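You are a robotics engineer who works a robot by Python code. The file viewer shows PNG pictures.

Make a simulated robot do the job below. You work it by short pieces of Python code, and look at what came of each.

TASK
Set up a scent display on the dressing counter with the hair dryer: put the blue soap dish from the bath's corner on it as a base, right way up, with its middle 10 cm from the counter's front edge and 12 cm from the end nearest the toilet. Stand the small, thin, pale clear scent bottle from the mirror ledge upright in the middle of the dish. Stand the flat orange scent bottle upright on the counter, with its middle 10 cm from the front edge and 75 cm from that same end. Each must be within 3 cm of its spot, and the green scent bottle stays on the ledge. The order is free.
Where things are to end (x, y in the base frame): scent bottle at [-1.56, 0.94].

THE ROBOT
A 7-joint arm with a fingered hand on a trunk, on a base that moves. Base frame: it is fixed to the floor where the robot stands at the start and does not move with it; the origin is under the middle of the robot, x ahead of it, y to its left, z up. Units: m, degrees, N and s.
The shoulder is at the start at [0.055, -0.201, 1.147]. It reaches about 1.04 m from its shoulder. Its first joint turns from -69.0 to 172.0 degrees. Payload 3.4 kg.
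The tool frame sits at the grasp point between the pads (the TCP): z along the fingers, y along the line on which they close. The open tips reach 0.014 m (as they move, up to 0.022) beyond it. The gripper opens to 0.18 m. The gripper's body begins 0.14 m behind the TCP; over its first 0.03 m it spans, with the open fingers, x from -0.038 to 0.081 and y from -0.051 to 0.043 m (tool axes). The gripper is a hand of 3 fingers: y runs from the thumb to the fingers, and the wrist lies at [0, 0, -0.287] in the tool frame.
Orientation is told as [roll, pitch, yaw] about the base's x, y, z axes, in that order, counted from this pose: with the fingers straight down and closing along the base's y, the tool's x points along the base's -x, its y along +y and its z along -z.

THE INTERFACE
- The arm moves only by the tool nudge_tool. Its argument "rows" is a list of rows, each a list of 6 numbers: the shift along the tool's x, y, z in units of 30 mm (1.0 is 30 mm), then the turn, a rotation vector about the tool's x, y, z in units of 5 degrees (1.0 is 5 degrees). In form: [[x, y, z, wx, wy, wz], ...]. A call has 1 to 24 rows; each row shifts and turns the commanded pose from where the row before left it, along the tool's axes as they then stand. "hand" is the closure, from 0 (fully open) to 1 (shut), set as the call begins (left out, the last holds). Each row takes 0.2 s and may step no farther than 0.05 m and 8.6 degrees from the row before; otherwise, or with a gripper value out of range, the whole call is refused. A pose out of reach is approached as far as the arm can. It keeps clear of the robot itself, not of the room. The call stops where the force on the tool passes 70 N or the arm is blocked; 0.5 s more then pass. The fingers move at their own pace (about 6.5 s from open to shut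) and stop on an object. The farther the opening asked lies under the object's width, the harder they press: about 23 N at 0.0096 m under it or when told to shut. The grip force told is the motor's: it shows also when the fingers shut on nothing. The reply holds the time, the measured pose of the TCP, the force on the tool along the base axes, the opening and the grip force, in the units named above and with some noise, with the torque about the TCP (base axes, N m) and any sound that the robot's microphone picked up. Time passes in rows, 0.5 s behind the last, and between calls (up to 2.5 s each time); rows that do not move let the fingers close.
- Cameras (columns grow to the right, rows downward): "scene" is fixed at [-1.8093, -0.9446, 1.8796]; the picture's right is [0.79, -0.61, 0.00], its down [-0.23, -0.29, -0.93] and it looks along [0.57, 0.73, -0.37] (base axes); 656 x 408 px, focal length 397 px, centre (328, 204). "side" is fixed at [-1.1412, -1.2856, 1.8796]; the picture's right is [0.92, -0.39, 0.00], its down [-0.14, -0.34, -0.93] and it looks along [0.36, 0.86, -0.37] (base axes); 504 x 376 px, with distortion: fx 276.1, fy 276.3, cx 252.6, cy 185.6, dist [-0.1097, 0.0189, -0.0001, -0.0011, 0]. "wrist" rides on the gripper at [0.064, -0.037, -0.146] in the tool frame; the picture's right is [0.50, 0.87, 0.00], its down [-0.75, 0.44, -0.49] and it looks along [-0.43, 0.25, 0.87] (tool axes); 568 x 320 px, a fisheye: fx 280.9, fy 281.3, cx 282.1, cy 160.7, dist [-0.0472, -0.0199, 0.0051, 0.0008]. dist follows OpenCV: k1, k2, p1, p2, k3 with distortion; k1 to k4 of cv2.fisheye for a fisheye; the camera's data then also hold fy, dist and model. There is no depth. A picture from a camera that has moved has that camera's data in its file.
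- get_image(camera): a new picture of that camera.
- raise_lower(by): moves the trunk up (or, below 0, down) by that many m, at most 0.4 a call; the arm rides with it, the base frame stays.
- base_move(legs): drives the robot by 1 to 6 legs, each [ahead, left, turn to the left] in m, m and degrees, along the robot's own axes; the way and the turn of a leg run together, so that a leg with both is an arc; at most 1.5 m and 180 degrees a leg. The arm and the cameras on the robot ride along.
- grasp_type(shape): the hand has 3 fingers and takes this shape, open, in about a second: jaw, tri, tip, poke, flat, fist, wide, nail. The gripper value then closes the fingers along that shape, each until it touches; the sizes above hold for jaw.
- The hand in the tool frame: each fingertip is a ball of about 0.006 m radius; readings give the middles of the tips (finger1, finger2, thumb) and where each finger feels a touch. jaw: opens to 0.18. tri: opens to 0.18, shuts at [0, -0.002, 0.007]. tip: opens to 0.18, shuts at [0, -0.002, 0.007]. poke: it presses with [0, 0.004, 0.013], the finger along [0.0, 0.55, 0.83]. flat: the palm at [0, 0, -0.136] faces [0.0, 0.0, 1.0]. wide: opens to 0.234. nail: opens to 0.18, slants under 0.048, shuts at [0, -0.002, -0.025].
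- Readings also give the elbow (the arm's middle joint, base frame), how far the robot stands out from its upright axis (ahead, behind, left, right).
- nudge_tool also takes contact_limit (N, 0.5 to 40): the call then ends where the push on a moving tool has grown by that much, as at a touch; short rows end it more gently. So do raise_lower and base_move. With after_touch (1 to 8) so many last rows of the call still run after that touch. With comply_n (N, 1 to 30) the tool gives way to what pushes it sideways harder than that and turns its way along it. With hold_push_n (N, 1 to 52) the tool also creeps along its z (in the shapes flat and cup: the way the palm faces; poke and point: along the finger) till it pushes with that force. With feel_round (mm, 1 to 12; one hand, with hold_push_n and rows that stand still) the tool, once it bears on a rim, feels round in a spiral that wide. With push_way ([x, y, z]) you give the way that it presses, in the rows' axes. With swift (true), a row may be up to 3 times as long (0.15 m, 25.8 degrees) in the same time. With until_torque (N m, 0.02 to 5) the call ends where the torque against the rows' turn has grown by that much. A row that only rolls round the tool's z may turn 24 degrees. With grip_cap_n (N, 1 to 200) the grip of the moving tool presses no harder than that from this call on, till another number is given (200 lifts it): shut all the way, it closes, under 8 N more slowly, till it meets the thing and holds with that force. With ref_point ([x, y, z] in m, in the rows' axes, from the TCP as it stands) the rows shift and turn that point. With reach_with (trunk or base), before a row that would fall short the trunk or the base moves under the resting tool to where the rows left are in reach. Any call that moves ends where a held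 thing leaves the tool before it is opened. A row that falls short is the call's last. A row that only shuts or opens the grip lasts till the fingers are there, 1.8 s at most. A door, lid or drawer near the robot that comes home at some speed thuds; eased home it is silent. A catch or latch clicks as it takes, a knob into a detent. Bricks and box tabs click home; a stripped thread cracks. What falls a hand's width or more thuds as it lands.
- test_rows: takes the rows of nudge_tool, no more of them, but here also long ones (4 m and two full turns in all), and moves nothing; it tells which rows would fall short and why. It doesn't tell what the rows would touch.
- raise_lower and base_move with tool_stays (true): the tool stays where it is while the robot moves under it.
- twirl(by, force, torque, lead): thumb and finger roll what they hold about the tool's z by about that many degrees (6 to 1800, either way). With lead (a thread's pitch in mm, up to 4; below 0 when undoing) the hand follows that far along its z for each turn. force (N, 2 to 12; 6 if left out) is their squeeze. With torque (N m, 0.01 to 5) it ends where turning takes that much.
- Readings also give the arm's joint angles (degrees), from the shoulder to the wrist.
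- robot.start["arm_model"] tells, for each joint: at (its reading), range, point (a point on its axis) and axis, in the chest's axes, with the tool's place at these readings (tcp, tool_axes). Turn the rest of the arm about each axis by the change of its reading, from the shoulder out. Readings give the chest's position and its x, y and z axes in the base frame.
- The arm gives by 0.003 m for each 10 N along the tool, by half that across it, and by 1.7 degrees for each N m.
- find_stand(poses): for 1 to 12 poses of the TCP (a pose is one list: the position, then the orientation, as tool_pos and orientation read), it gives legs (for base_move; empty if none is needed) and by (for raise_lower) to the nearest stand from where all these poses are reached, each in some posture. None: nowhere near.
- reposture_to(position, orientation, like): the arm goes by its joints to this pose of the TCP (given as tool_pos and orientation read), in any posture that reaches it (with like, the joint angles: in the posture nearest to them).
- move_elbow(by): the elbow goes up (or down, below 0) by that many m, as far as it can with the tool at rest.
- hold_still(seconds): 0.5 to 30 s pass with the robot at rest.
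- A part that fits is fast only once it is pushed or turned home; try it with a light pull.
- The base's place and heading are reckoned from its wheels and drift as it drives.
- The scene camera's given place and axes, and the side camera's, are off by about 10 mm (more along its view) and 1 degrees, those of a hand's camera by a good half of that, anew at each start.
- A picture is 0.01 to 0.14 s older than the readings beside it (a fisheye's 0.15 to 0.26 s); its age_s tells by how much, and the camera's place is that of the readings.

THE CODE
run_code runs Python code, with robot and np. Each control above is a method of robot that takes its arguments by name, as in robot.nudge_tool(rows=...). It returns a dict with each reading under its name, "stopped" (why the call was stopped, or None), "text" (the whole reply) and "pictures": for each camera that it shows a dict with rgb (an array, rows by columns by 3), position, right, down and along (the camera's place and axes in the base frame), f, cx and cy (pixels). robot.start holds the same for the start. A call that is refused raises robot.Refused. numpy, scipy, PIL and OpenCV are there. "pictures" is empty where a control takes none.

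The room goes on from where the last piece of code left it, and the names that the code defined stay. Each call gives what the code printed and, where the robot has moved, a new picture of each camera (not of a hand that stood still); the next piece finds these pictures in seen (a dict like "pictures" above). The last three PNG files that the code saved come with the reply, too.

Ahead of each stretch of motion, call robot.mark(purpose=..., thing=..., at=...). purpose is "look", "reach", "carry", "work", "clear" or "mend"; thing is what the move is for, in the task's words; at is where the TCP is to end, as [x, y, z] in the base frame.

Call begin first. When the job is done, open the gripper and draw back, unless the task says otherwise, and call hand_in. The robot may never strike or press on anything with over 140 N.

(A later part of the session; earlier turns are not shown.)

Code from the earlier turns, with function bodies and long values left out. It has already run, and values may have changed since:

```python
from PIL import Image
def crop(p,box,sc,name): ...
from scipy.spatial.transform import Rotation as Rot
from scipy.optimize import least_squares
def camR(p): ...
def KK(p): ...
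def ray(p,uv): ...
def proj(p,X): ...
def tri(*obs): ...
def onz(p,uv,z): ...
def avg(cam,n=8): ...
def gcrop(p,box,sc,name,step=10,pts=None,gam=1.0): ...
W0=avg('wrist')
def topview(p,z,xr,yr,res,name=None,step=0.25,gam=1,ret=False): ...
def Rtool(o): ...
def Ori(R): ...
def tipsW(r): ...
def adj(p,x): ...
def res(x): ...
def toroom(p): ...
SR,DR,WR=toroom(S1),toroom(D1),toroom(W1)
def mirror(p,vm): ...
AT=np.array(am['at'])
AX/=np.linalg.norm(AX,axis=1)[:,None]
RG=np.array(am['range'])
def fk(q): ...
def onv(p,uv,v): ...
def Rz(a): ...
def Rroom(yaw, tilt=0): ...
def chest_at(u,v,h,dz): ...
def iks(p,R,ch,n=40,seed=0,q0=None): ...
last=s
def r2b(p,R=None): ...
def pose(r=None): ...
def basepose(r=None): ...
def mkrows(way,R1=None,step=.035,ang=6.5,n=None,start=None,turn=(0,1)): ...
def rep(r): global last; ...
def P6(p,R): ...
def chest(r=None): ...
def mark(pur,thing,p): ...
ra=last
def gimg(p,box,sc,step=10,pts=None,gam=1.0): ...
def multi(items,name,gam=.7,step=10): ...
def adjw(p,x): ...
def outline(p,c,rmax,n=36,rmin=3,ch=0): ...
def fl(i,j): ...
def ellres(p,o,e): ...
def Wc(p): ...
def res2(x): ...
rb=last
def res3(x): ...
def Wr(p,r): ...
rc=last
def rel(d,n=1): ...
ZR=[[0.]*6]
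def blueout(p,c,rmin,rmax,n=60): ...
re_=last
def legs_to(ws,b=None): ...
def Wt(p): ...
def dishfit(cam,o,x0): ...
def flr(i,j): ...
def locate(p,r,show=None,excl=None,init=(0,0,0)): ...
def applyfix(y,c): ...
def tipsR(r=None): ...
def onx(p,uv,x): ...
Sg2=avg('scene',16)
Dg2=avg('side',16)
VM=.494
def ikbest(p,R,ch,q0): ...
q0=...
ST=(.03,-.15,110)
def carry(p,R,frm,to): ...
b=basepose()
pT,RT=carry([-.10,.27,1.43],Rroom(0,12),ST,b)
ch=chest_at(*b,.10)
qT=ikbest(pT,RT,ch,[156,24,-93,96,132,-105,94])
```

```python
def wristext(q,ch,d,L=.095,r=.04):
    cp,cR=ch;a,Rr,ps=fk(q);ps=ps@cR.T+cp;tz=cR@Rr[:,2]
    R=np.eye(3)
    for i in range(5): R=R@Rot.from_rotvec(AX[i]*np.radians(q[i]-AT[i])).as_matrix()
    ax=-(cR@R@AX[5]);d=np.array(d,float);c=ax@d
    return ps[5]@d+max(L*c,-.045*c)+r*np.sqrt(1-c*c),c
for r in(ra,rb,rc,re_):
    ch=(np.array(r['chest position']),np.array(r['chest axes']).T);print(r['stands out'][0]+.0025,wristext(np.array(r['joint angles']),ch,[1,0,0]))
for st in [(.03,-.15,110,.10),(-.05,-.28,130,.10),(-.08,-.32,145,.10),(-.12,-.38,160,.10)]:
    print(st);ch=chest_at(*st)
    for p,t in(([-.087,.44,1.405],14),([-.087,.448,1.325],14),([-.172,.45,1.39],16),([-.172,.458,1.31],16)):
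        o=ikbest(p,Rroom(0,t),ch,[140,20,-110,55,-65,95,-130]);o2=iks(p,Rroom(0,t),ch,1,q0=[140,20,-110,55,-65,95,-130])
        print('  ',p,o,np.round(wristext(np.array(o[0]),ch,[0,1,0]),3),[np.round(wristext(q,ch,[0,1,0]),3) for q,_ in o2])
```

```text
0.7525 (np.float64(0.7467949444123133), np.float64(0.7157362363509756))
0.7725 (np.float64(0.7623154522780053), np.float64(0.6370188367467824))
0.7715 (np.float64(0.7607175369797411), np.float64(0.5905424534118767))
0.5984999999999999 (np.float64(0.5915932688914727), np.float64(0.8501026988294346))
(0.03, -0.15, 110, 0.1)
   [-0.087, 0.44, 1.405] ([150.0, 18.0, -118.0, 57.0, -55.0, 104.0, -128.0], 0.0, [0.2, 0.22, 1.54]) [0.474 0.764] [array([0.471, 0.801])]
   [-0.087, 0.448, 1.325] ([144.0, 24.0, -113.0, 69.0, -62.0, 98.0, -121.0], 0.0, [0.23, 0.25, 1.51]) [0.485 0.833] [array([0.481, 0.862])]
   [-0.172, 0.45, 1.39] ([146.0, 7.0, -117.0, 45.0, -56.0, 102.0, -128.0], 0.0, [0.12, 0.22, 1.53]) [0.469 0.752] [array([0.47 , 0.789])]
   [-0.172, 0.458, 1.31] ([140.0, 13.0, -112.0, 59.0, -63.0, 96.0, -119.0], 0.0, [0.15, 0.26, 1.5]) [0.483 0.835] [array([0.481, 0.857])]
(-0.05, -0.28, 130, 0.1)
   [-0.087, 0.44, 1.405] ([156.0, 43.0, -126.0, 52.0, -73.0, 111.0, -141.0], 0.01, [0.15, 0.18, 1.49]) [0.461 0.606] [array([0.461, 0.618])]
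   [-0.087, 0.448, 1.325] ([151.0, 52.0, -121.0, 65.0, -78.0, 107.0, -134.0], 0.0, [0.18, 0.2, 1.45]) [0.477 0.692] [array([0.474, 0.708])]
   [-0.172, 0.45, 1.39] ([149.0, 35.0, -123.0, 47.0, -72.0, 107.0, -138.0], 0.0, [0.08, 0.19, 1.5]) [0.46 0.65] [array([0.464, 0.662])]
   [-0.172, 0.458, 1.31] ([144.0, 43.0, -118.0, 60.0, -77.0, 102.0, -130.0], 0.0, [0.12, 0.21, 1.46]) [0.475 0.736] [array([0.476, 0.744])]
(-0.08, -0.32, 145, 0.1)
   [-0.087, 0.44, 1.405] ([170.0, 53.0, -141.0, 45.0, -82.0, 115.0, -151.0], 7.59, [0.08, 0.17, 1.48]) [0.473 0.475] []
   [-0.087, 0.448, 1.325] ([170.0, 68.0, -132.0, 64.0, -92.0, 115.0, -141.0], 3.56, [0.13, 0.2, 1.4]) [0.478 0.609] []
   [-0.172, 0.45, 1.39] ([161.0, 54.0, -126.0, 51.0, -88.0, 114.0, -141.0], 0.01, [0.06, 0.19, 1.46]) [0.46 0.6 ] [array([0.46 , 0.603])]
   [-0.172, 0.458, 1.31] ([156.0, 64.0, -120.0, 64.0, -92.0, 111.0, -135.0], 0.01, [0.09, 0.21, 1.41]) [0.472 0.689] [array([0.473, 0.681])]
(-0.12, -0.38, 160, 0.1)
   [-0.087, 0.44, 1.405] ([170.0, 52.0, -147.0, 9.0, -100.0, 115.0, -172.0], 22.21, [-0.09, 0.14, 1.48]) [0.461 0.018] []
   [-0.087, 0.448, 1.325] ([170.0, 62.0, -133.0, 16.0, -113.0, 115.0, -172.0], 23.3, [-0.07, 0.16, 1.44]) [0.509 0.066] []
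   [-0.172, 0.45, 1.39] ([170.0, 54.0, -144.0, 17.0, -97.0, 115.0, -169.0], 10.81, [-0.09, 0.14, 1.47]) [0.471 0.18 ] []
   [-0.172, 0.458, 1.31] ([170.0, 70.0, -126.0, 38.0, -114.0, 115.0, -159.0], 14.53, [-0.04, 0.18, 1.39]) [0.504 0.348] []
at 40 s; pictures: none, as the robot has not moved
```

```python
mark('clear','blue soap dish',pose()[0]+[0,0,.09])
rep(robot.raise_lower(by=.09))
Wj=avg('wrist',4);rj=last
ST=(.04,-.17,110)
pT,RT=carry([-.087,.32,1.425],Rroom(-60,20),ST,basepose());print(pT)
rows=mkrows([pT],RT,n=20)
p2,R2=carry([-.087,.44,1.405],Rroom(-60,20),ST,basepose());p3,_=carry([-.087,.44,1.32],Rroom(-60,20),ST,basepose())
print(robot.test_rows(rows=rows+mkrows([p2],R2,n=2,start=(pT,RT))+mkrows([p3],R2,n=2,start=(p2,R2)))['text'])
```

```text
stop None | room tcp [-1.1838  0.111   0.9274] [  -0.1    0.3 -179.9] base [-1.318 -0.377 89.042]
time_s: 41.3
tool_pos: [-1.0385, 0.6475, 0.9274]
orientation: [-0.1, 0.3, 154.0]
ft_force: [-0.6, 0.1, 0.2]
moment: [-0.01, 0.01, 0.0]
gripper_width: 0.1108
grasp_force: 0.0
shape: jaw
fingertips: [[0.053, 0.0303, 0.0064], [-0.053, 0.0316, 0.0062], [0.0001, -0.0614, 0.0069]]
joint angles: [82.0, 43.2, -79.7, 102.9, -96.9, 95.2, 57.6]
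elbow: [-0.8322, 0.3641, 1.1918]
trunk travel left (down, up): [-0.345, 0.197]
robot x, y, heading: [-1.3745, 0.2685, 62.9]
stands out: [0.594, 0.279, 0.259, 0.523]
chest position: [-1.3618, 0.2815, 1.2395]
chest axes: [[0.4555, 0.8892, -0.0422], [-0.8899, 0.4561, 0.004], [0.0228, 0.0357, 0.9991]]
[-1.2618  0.1257  1.425 ]
every row is in reach
fingertips at the last pose, as now bent (base frame): [[-0.97, 0.818, 1.334], [-0.997, 0.72, 1.303], [-1.07, 0.798, 1.302]]
at 41 s; pictures: scene, wrist, side
```

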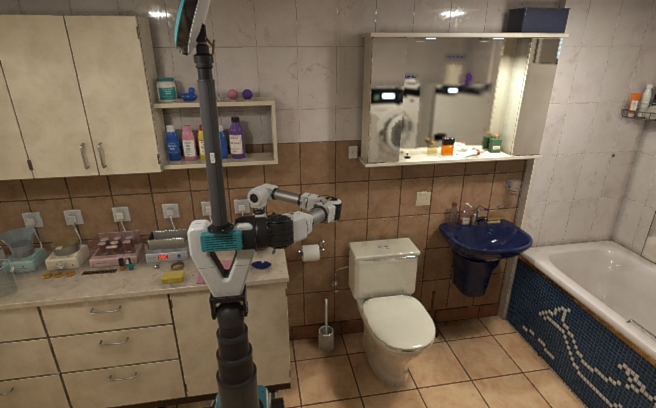

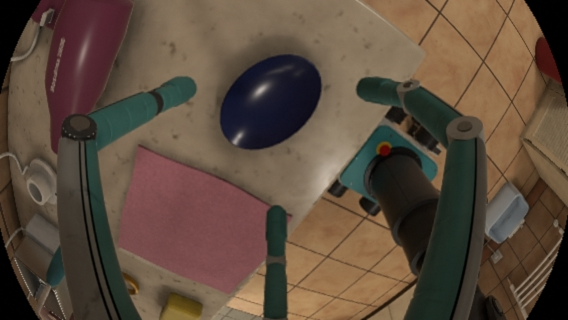

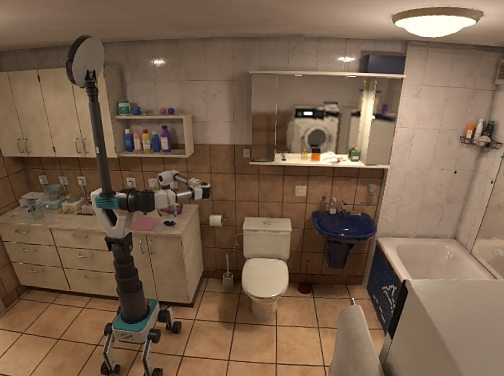

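```python
print('head top',onx(DR,(85,35.3),-1.318),onv(DR,(85,35.3),-.335))
mark('reach','flat orange scent bottle',[-.087,.44,1.325])
r=rep(robot.nudge_tool(rows=rows,hand=.64))
if r['stopped'] is None:
    L=legs_to([(-.75,-.51,90),(-.16,-.50,96),(.06,-.19,110)]);print(L)
    rep(robot.base_move(legs=L))
```

```text
head top [-1.318  -0.3369  2.09  ] [-1.3193 -0.335   2.0903]
stop None | room tcp [-1.2609  0.1274  1.4249] [ 10.3  17.3 -79.7] base [-1.318 -0.377 89.042]
time_s: 45.8
tool_pos: [-1.1005, 0.6962, 1.4249]
orientation: [10.3, 17.3, -105.8]
ft_force: [-0.1, 0.5, 1.2]
moment: [0.0, -0.03, 0.01]
gripper_width: 0.0649
grasp_force: 0.1
shape: jaw
fingertips: [[0.0343, 0.0195, 0.0073], [-0.033, 0.0189, 0.007], [-0.0002, -0.0388, 0.0069]]
joint angles: [146.5, 18.5, -100.0, 66.7, -64.6, 109.8, -53.2]
elbow: [-0.9968, 0.3631, 1.5407]
joints allow a turn about the tool's z of: [240.0, -120.0]
trunk travel left (down, up): [-0.345, 0.197]
robot x, y, heading: [-1.3744, 0.2686, 62.9]
stands out: [0.56, 0.279, 0.259, 0.377]
chest position: [-1.3654, 0.2819, 1.2382]
chest axes: [[0.4556, 0.8892, -0.0418], [-0.8899, 0.4561, 0.0027], [0.0215, 0.036, 0.9991]]
[[-0.12810599400511571, -0.5695317554285727, 0.9583280002577226], [-0.02090146795358122, -0.5899843273719764, 6.0], [0.25319489340787454, -0.28480422252440735, 14.0]]
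stop None | room tcp [-0.0665  0.3078  1.4249] [ 10.3  17.3 -57.8] base [  0.068  -0.178 111.142]
time_s: 54.7
tool_pos: [0.0513, 0.3319, 1.4249]
orientation: [10.3, 17.3, -83.9]
ft_force: [0.5, 0.2, 0.2]
moment: [-0.02, 0.02, -0.02]
gripper_width: 0.0649
grasp_force: 0.1
shape: jaw
fingertips: [[0.0343, 0.0195, 0.0073], [-0.033, 0.0189, 0.007], [-0.0002, -0.0388, 0.0069]]
joint angles: [146.5, 18.6, -100.0, 66.7, -64.6, 109.8, -53.2]
elbow: [0.2717, 0.0613, 1.5388]
trunk travel left (down, up): [-0.345, 0.197]
robot x, y, heading: [-0.0421, -0.1632, 85.0]
stands out: [0.56, 0.288, 0.269, 0.377]
chest position: [-0.038, -0.1506, 1.2378]
chest axes: [[0.089, 0.9952, -0.0418], [-0.996, 0.0892, 0.0028], [0.0065, 0.0414, 0.9991]]
at 55 s; pictures: scene, wrist, side
```

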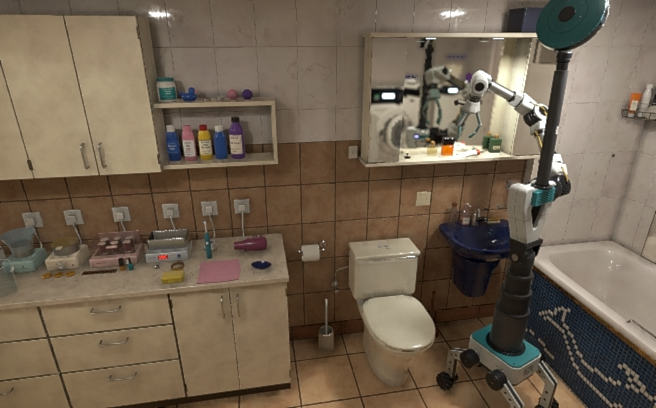

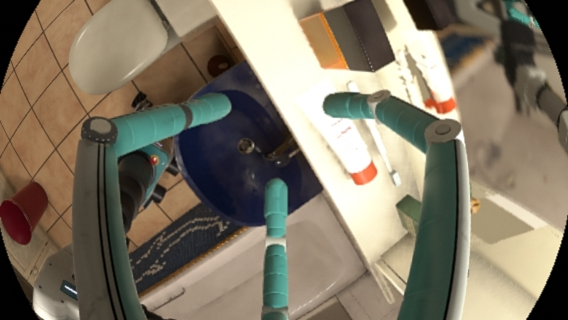

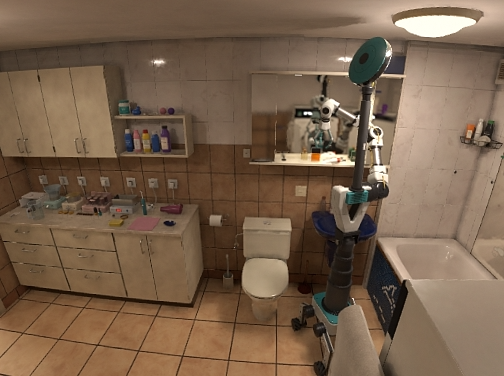

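```python
Wk=avg('wrist');rk=last;Sk=avg('scene');Dk=avg('side')
y,c=locate(Wk,rk);applyfix(y,c);print(pose()[0],Ori(pose()[1]),basepose())
cam=Wr(Wk,rk);print(cam['position'])
gcrop(Wk,(260,0,520,240),4,'a.png',gam=1,step=20)
multi([(Sk,(410,90,510,165),8,np.vstack([proj(SR,tipsR()),proj(mirror(SR,VM),tipsR())])),(Dk,(290,110,350,170),10,proj(DR,tipsR()))],'b.png',gam=1)
topview(cam,1.272,(-.25,.3),(.3,.6),0.0005,'c.png',step=.05,gam=1.5)
```

```text
drift [-0.0081 -0.0002 -0.5443] inliers 1231 of 1255
[-0.0744  0.3071  1.4249] [ 10.3     17.3    -58.3026] [  0.0552  -0.1798 110.5974]
[-0.1325  0.2907  1.5763]
at 55 s; pictures: a.png, b.png, c.png
```

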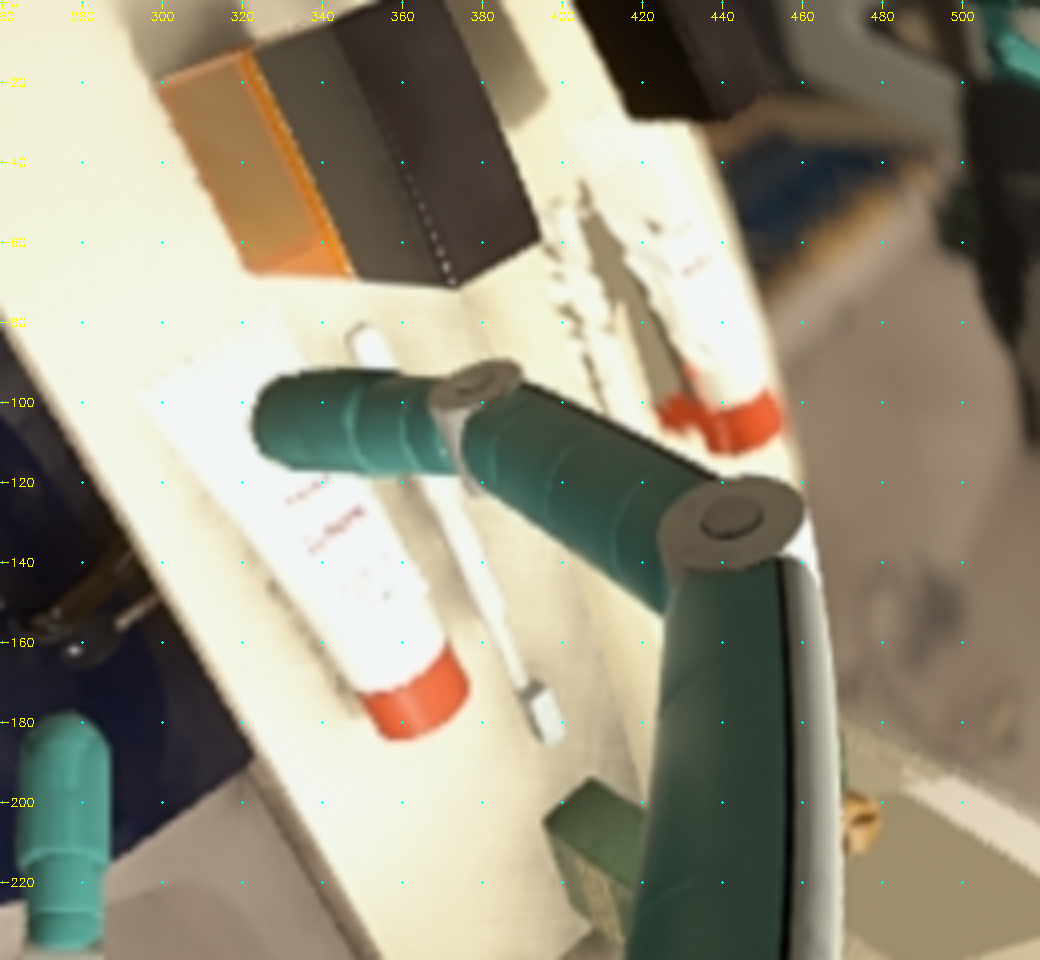

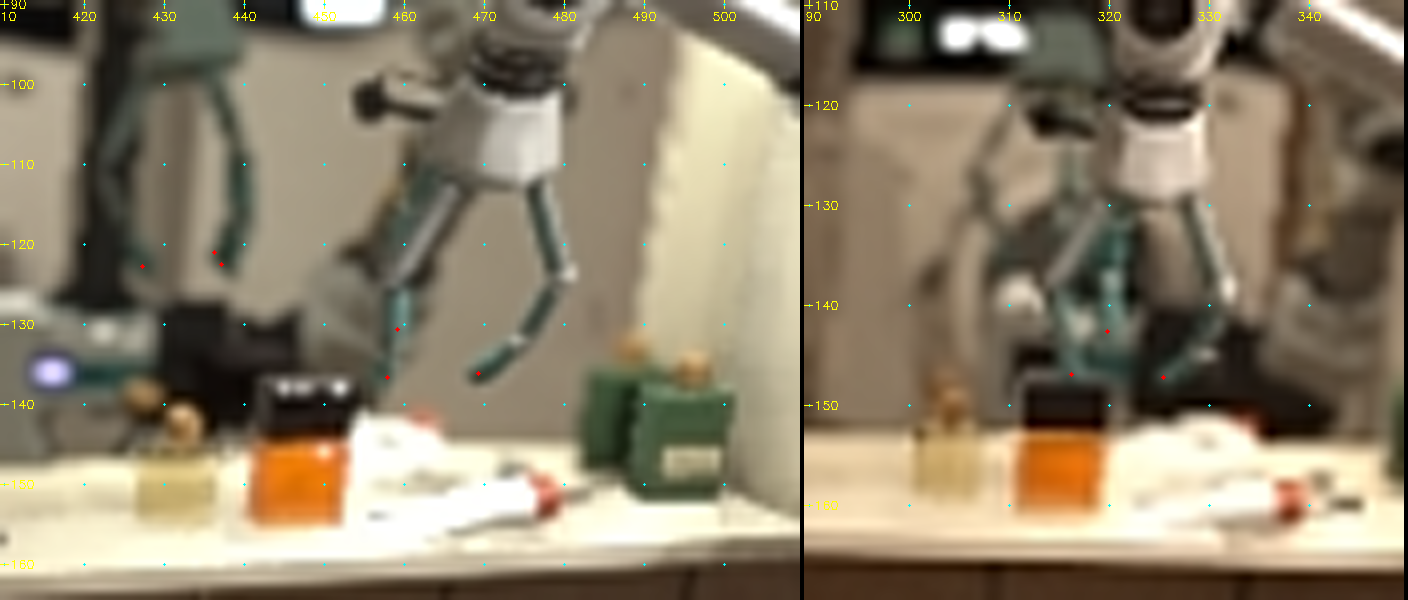

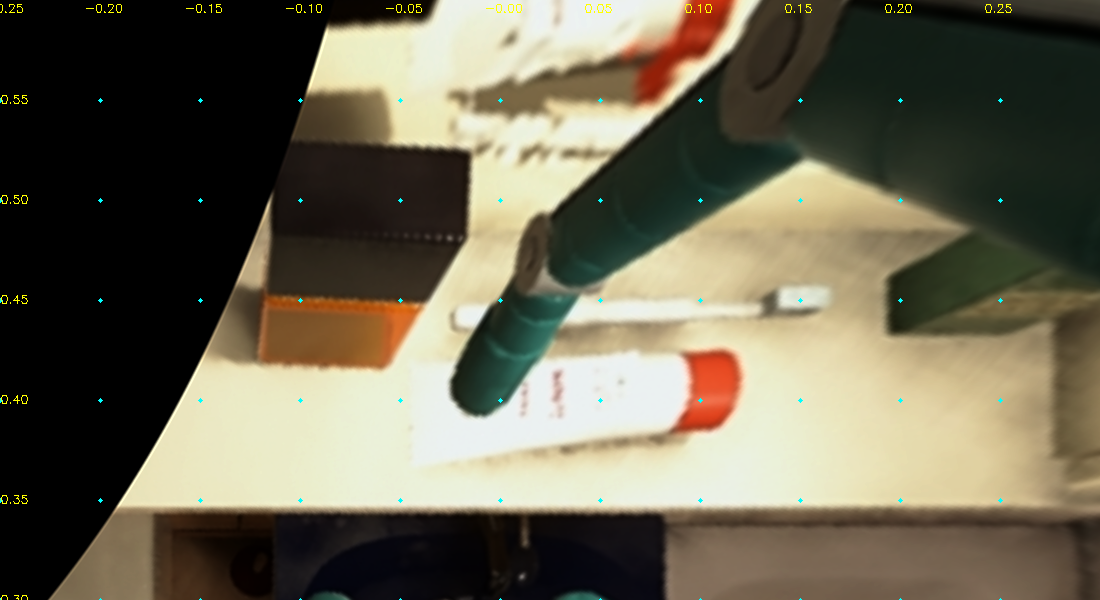

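```python
RO=Rot.from_euler('z',-1,degrees=True).as_matrix()@Rroom(-60,18)
rows=mkrows([[-.088,.39,1.42],[-.0885,.421,1.402]],RO,n=7)
t=robot.test_rows(rows=rows);print(t['text'])
if 'every row' in t['text']: rep(robot.nudge_tool(rows=rows))
print(wristext(np.array(last['joint angles']),chest(),[0,1,0]))
```

```text
every row is in reach
fingertips at the last pose, as now bent (base frame): [[0.104, 0.475, 1.408], [0.11, 0.411, 1.39], [0.05, 0.44, 1.389]]
stop None | room tcp [-0.0894  0.4202  1.4025] [  9.1  15.5 -59.6] base [  0.055  -0.18  110.597]
time_s: 56.6
tool_pos: [0.0867, 0.4404, 1.4025]
orientation: [9.1, 15.5, -85.2]
ft_force: [0.4, 0.0, -0.6]
moment: [-0.03, 0.0, 0.06]
gripper_width: 0.0649
grasp_force: 0.0
shape: jaw
fingertips: [[0.0343, 0.0195, 0.0073], [-0.033, 0.0189, 0.007], [-0.0002, -0.0388, 0.0069]]
joint angles: [140.0, 13.0, -107.8, 47.1, -66.8, 106.5, -68.5]
elbow: [0.2393, 0.1078, 1.5153]
joints allow a turn about the tool's z of: [250.0, -100.0]
trunk travel left (down, up): [-0.345, 0.197]
robot x, y, heading: [-0.0424, -0.1631, 85.0]
stands out: [0.673, 0.288, 0.269, 0.344]
chest position: [-0.0387, -0.1503, 1.2383]
chest axes: [[0.089, 0.9951, -0.0424], [-0.996, 0.0892, 0.0027], [0.0064, 0.042, 0.9991]]
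(np.float64(0.4231032940510513), np.float64(0.7363586844539501))
at 57 s; pictures: scene, wrist, side
```

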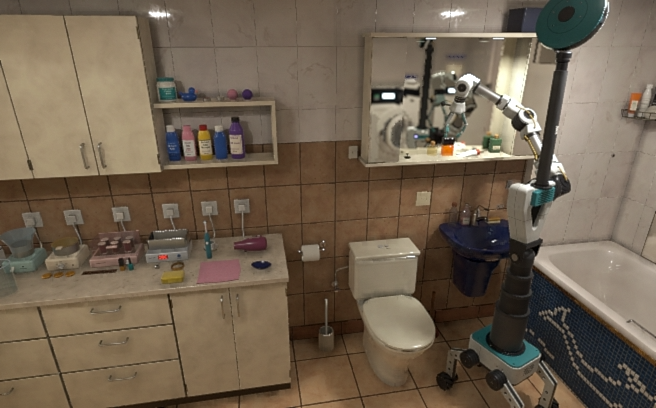

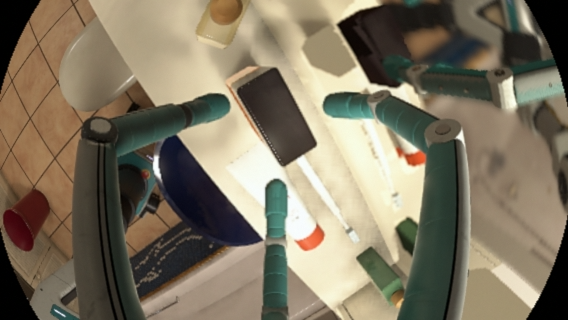

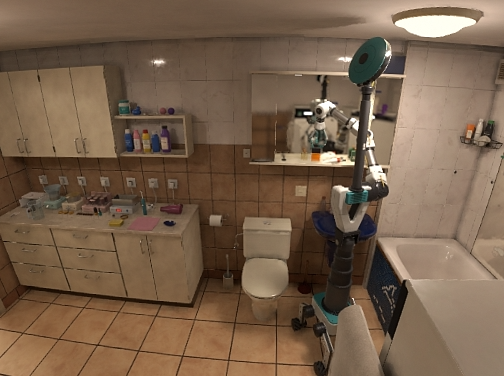

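```python
Wl=avg('wrist');rl=last
camk=Wr(Wk,rk);caml=Wr(Wl,rl)
gcrop(Wl,(180,0,440,200),5,'a.png',gam=.9,step=20,pts=proj(caml,tipsR()))
a=topview(camk,1.372,(-.2,0),(.38,.58),0.0003,ret=True,step=.02,gam=.8);b=topview(caml,1.372,(-.2,0),(.38,.58),0.0003,ret=True,step=.02,gam=.8)
Image.fromarray(np.hstack([a,b])).save('b.png')
print(tipsR(),caml['position'],Wc(Wl)['position'])
```

```text
[[-0.0891  0.46    1.4077]
 [-0.0568  0.4037  1.3899]
 [-0.1231  0.4042  1.39  ]] [-0.1475  0.4105  1.5544] [-0.1472  0.4091  1.5525]
at 57 s; pictures: a.png, b.png
```

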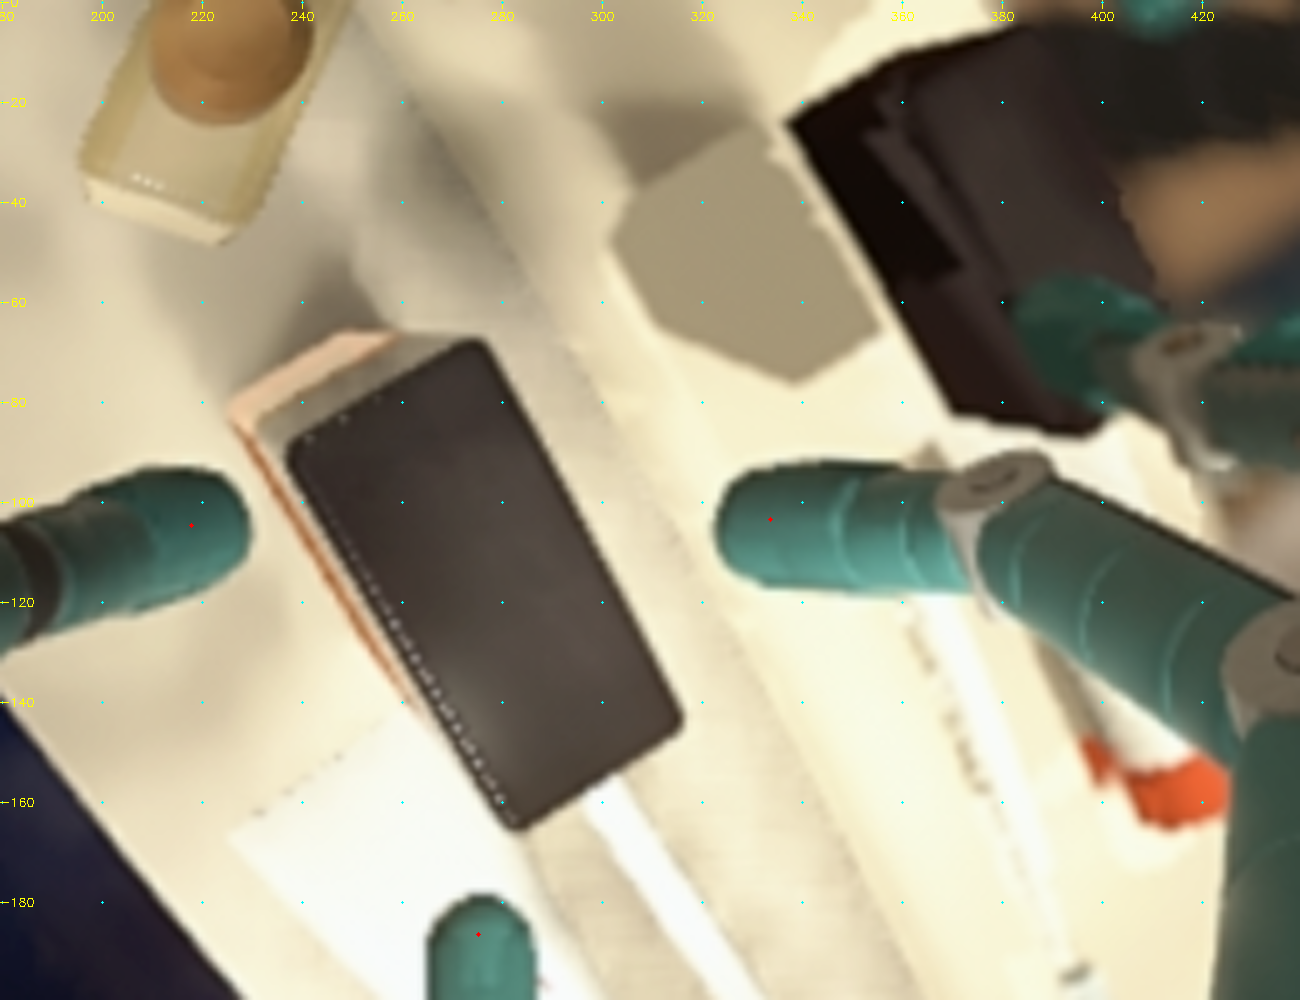

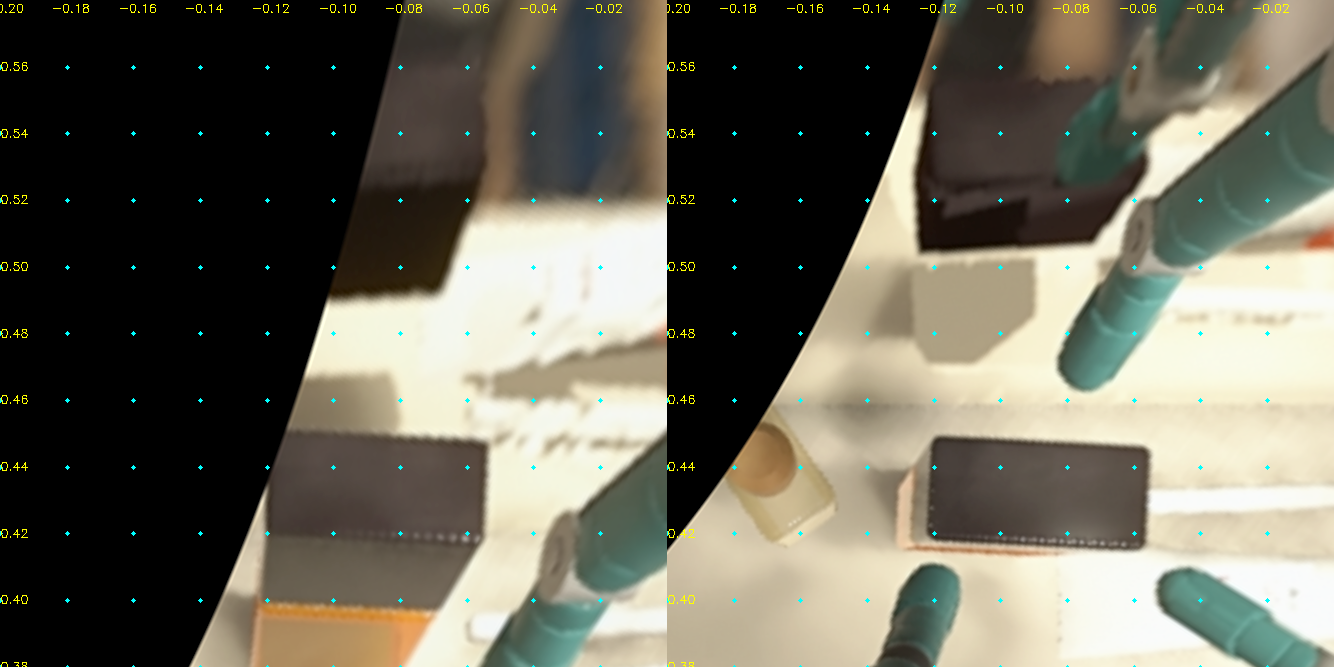

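```python
RO=Rz(-2.2)@pose()[1]
rows=mkrows([[-.089,.4226,1.385],[-.089,.4226,1.323]],RO,n=8)
t=robot.test_rows(rows=rows);print(t['text'])
if 'every row' in t['text']: rep(robot.nudge_tool(rows=rows,contact_limit=4))
print(wristext(np.array(last['joint angles']),chest(),[0,1,0]))
Wm=avg('wrist');rm=last;camm=Wr(Wm,rm);print(tipsR())
gcrop(Wm,(160,0,440,260),4,'a.png',gam=.9,step=20,pts=proj(camm,tipsR()))
topview(camm,1.370,(-.2,0),(.38,.58),0.0003,'b.png',step=.02,gam=.8)
```

```text
every row is in reach
fingertips at the last pose, as now bent (base frame): [[0.107, 0.476, 1.328], [0.11, 0.412, 1.31], [0.052, 0.444, 1.31]]
stop None | room tcp [-0.0886  0.4227  1.3225] [  8.8  15.4 -61.5] base [  0.055  -0.18  110.597]
time_s: 60.5
tool_pos: [0.0885, 0.4423, 1.3225]
orientation: [8.8, 15.4, -87.1]
ft_force: [0.0, 0.9, 0.7]
moment: [0.03, -0.03, 0.01]
gripper_width: 0.0649
grasp_force: 0.1
shape: jaw
fingertips: [[0.0343, 0.0195, 0.0073], [-0.033, 0.0189, 0.007], [-0.0002, -0.0388, 0.0069]]
joint angles: [137.0, 18.7, -109.4, 62.3, -67.6, 98.6, -58.2]
elbow: [0.2785, 0.1145, 1.4929]
joints allow a turn about the tool's z of: [240.0, -110.0]
trunk travel left (down, up): [-0.345, 0.197]
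robot x, y, heading: [-0.0424, -0.1631, 85.0]
stands out: [0.674, 0.288, 0.269, 0.384]
chest position: [-0.0385, -0.1505, 1.2383]
chest axes: [[0.089, 0.9951, -0.0423], [-0.996, 0.0892, 0.0029], [0.0066, 0.0418, 0.9991]]
(np.float64(0.4301971925677687), np.float64(0.8134272667744318))
[[-0.087   0.4625  1.3275]
 [-0.0566  0.4051  1.3099]
 [-0.1229  0.4077  1.3102]]
at 60 s; pictures: scene, wrist, side, a.png, b.png
```

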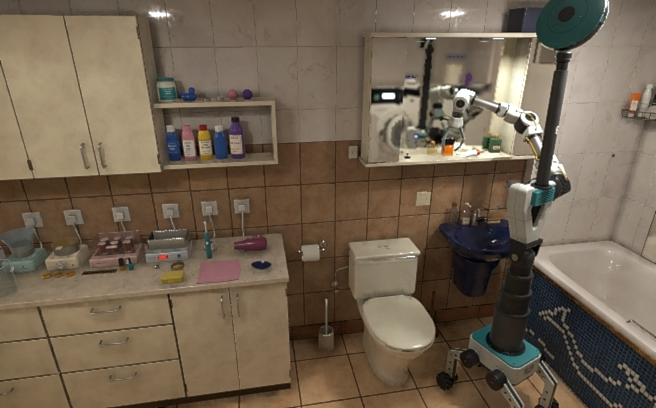

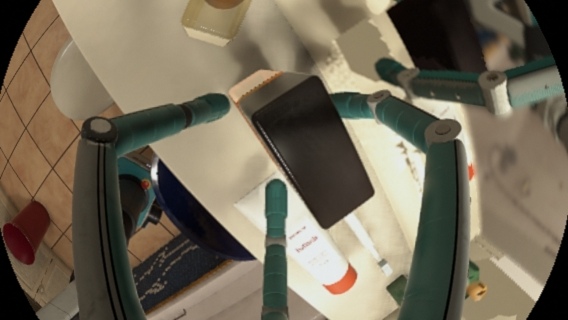

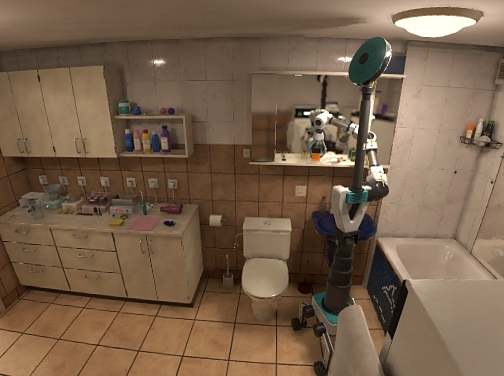

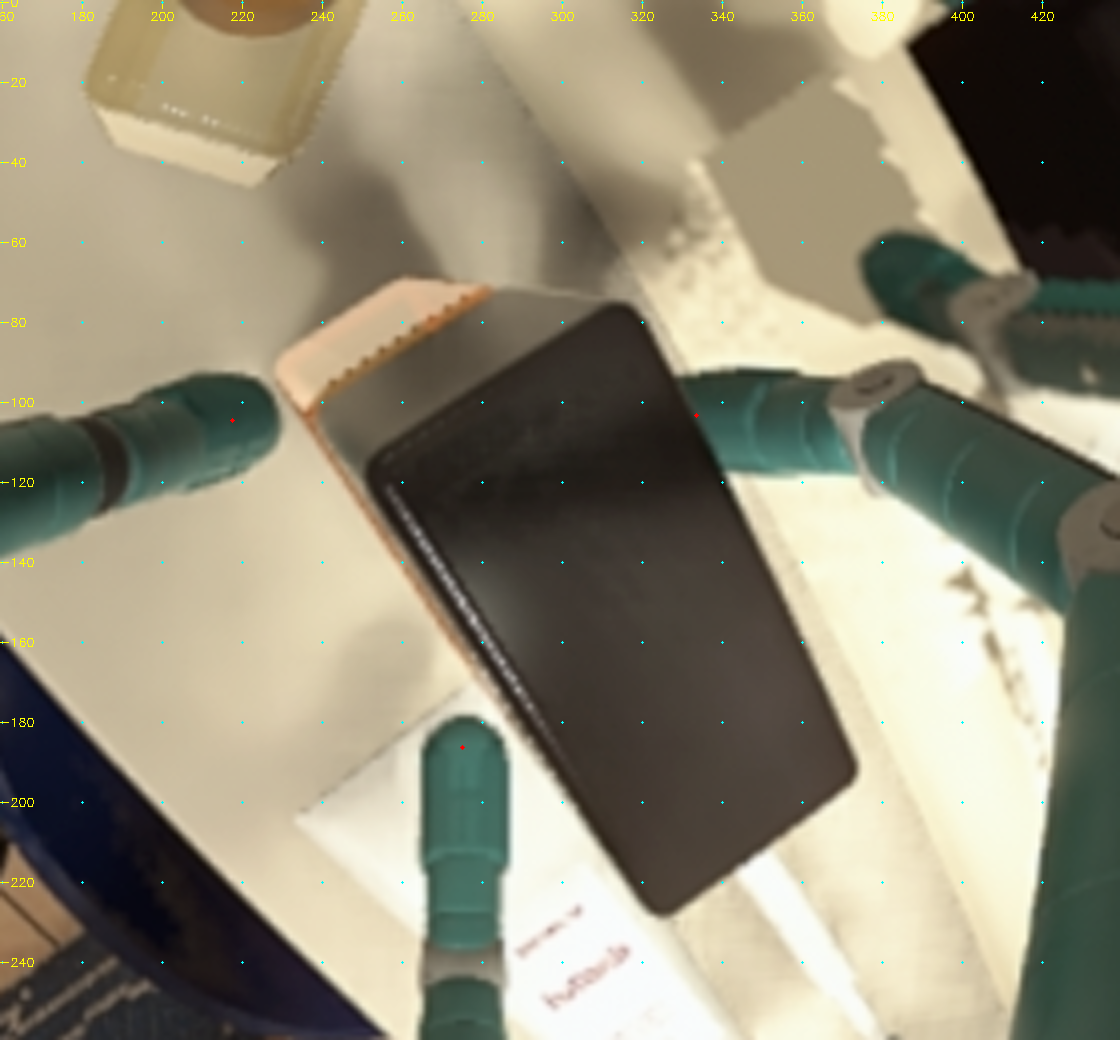

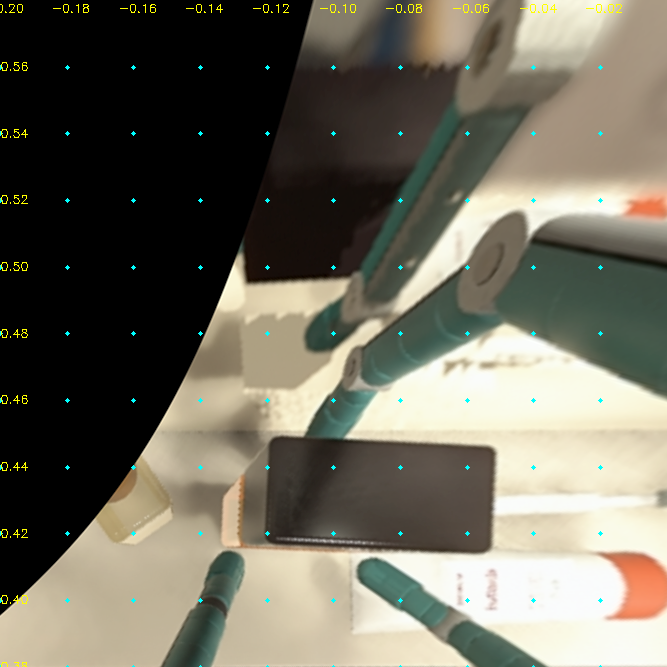

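```python
rep(robot.nudge_tool(rows=ZR*4,hand=1.0,grip_cap_n=10))
Wn=avg('wrist',4);rn=last;camn=Wr(Wn,rn);print(tipsR())
multi([(Wm,(160,0,440,260),2.8),(Wn,(160,0,440,260),2.8)],'a.png',gam=.9,step=20)
```

```text
stop None | room tcp [-0.0885  0.4226  1.3234] [  9.1  15.7 -61.8] base [  0.055  -0.18  110.597]
time_s: 64.7
tool_pos: [0.0885, 0.4422, 1.3234]
orientation: [9.1, 15.7, -87.4]
ft_force: [0.4, -1.2, 2.1]
mean force: [0.09, -0.52, 0.31]
moment: [-0.1, 0.02, 0.01]
gripper_width: 0.0255
grasp_force: 10.5
shape: jaw
fingertips: [[0.0309, 0.017, 0.0072], [-0.0047, -0.0044, 0.0065], [0.0001, -0.0114, 0.0033]]
touch: [[0.0281, 0.0153, 0.0058], [-0.0021, -0.003, 0.0094], -]
joint angles: [137.1, 18.5, -109.5, 62.2, -67.7, 98.7, -57.9]
elbow: [0.276, 0.1118, 1.4975]
joints allow a turn about the tool's z of: [240.0, -110.0]
trunk travel left (down, up): [-0.345, 0.197]
robot x, y, heading: [-0.0424, -0.1631, 85.0]
stands out: [0.672, 0.288, 0.269, 0.383]
chest position: [-0.0379, -0.1503, 1.2372]
chest axes: [[0.089, 0.9952, -0.0418], [-0.996, 0.0892, 0.003], [0.0067, 0.0413, 0.9991]]
[[-0.0874  0.4584  1.3275]
 [-0.0902  0.4188  1.3153]
 [-0.0987  0.4188  1.3186]]
at 65 s; pictures: scene, wrist, side, a.png
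```

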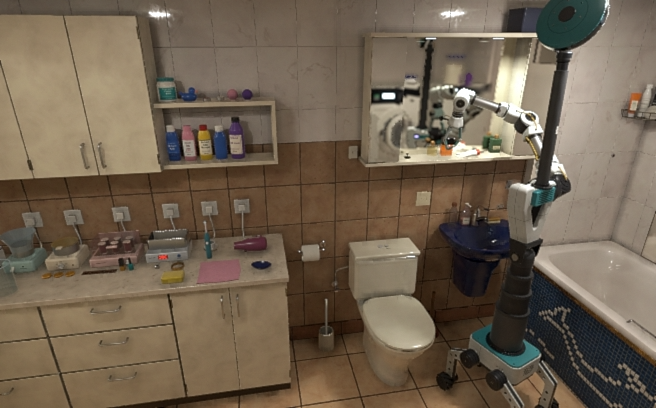

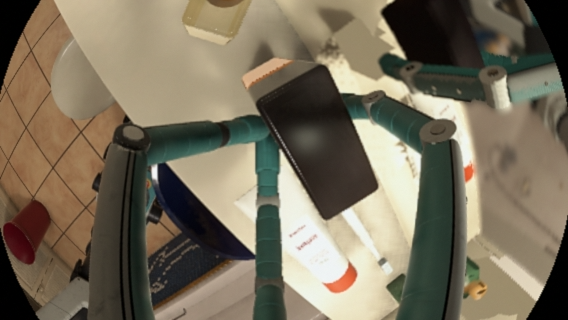

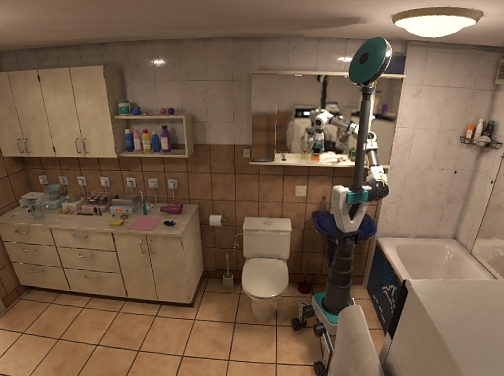

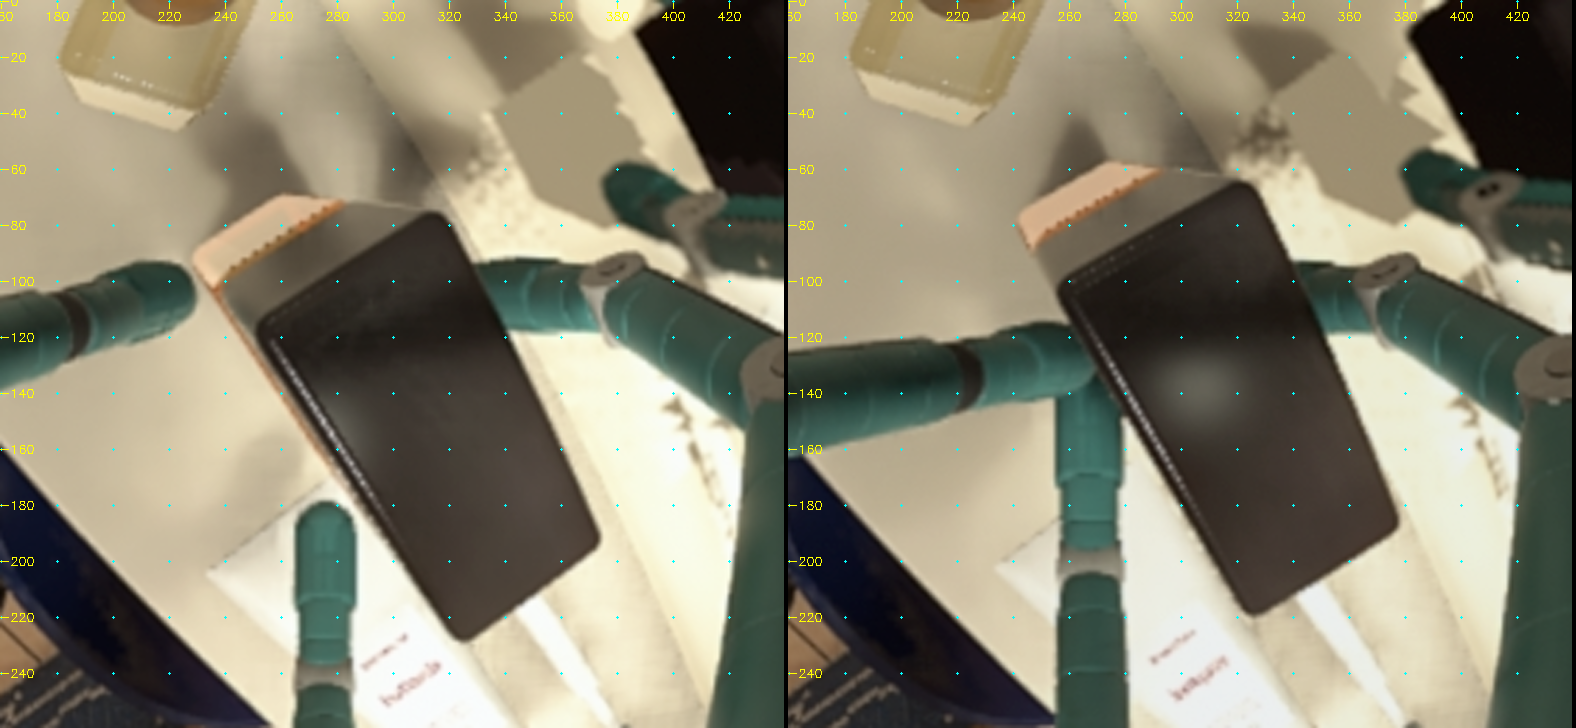

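```python
mark('mend','flat orange scent bottle',pose()[0])
rep(robot.nudge_tool(rows=ZR*4,hand=.82,grip_cap_n=12))
Wo=avg('wrist',4);ro=last;camo=Wr(Wo,ro);print(tipsR())
multi([(Wm,(160,0,440,260),2.8),(Wo,(160,0,440,260),2.8)],'a.png',gam=.9,step=20)
```

```text
stop None | room tcp [-0.0885  0.4231  1.3229] [  9.1  15.8 -62.1] base [  0.055  -0.18  110.597]
time_s: 66.3
tool_pos: [0.0887, 0.4426, 1.3229]
orientation: [9.1, 15.8, -87.7]
ft_force: [-0.1, 0.3, 0.1]
mean force: [0.12, -0.17, 0.65]
moment: [0.02, 0.02, 0.01]
gripper_width: 0.0314
grasp_force: 0.0
shape: jaw
fingertips: [[0.0339, 0.018, 0.0076], [-0.0079, -0.002, 0.0057], [0.0003, -0.0149, 0.0045]]
touch: [[0.0299, 0.0153, 0.0053], -, -]
joint angles: [137.2, 18.6, -109.5, 62.5, -67.8, 98.6, -57.6]
elbow: [0.2787, 0.1118, 1.493]
joints allow a turn about the tool's z of: [240.0, -110.0]
trunk travel left (down, up): [-0.345, 0.197]
robot x, y, heading: [-0.0424, -0.1631, 85.0]
stands out: [0.674, 0.288, 0.269, 0.384]
chest position: [-0.0391, -0.1509, 1.238]
chest axes: [[0.089, 0.9951, -0.0424], [-0.996, 0.0892, 0.003], [0.0067, 0.042, 0.9991]]
[[-0.0876  0.4619  1.3276]
 [-0.0867  0.4173  1.315 ]
 [-0.1019  0.4184  1.3164]]
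at 66 s; pictures: scene, wrist, side, a.png
```

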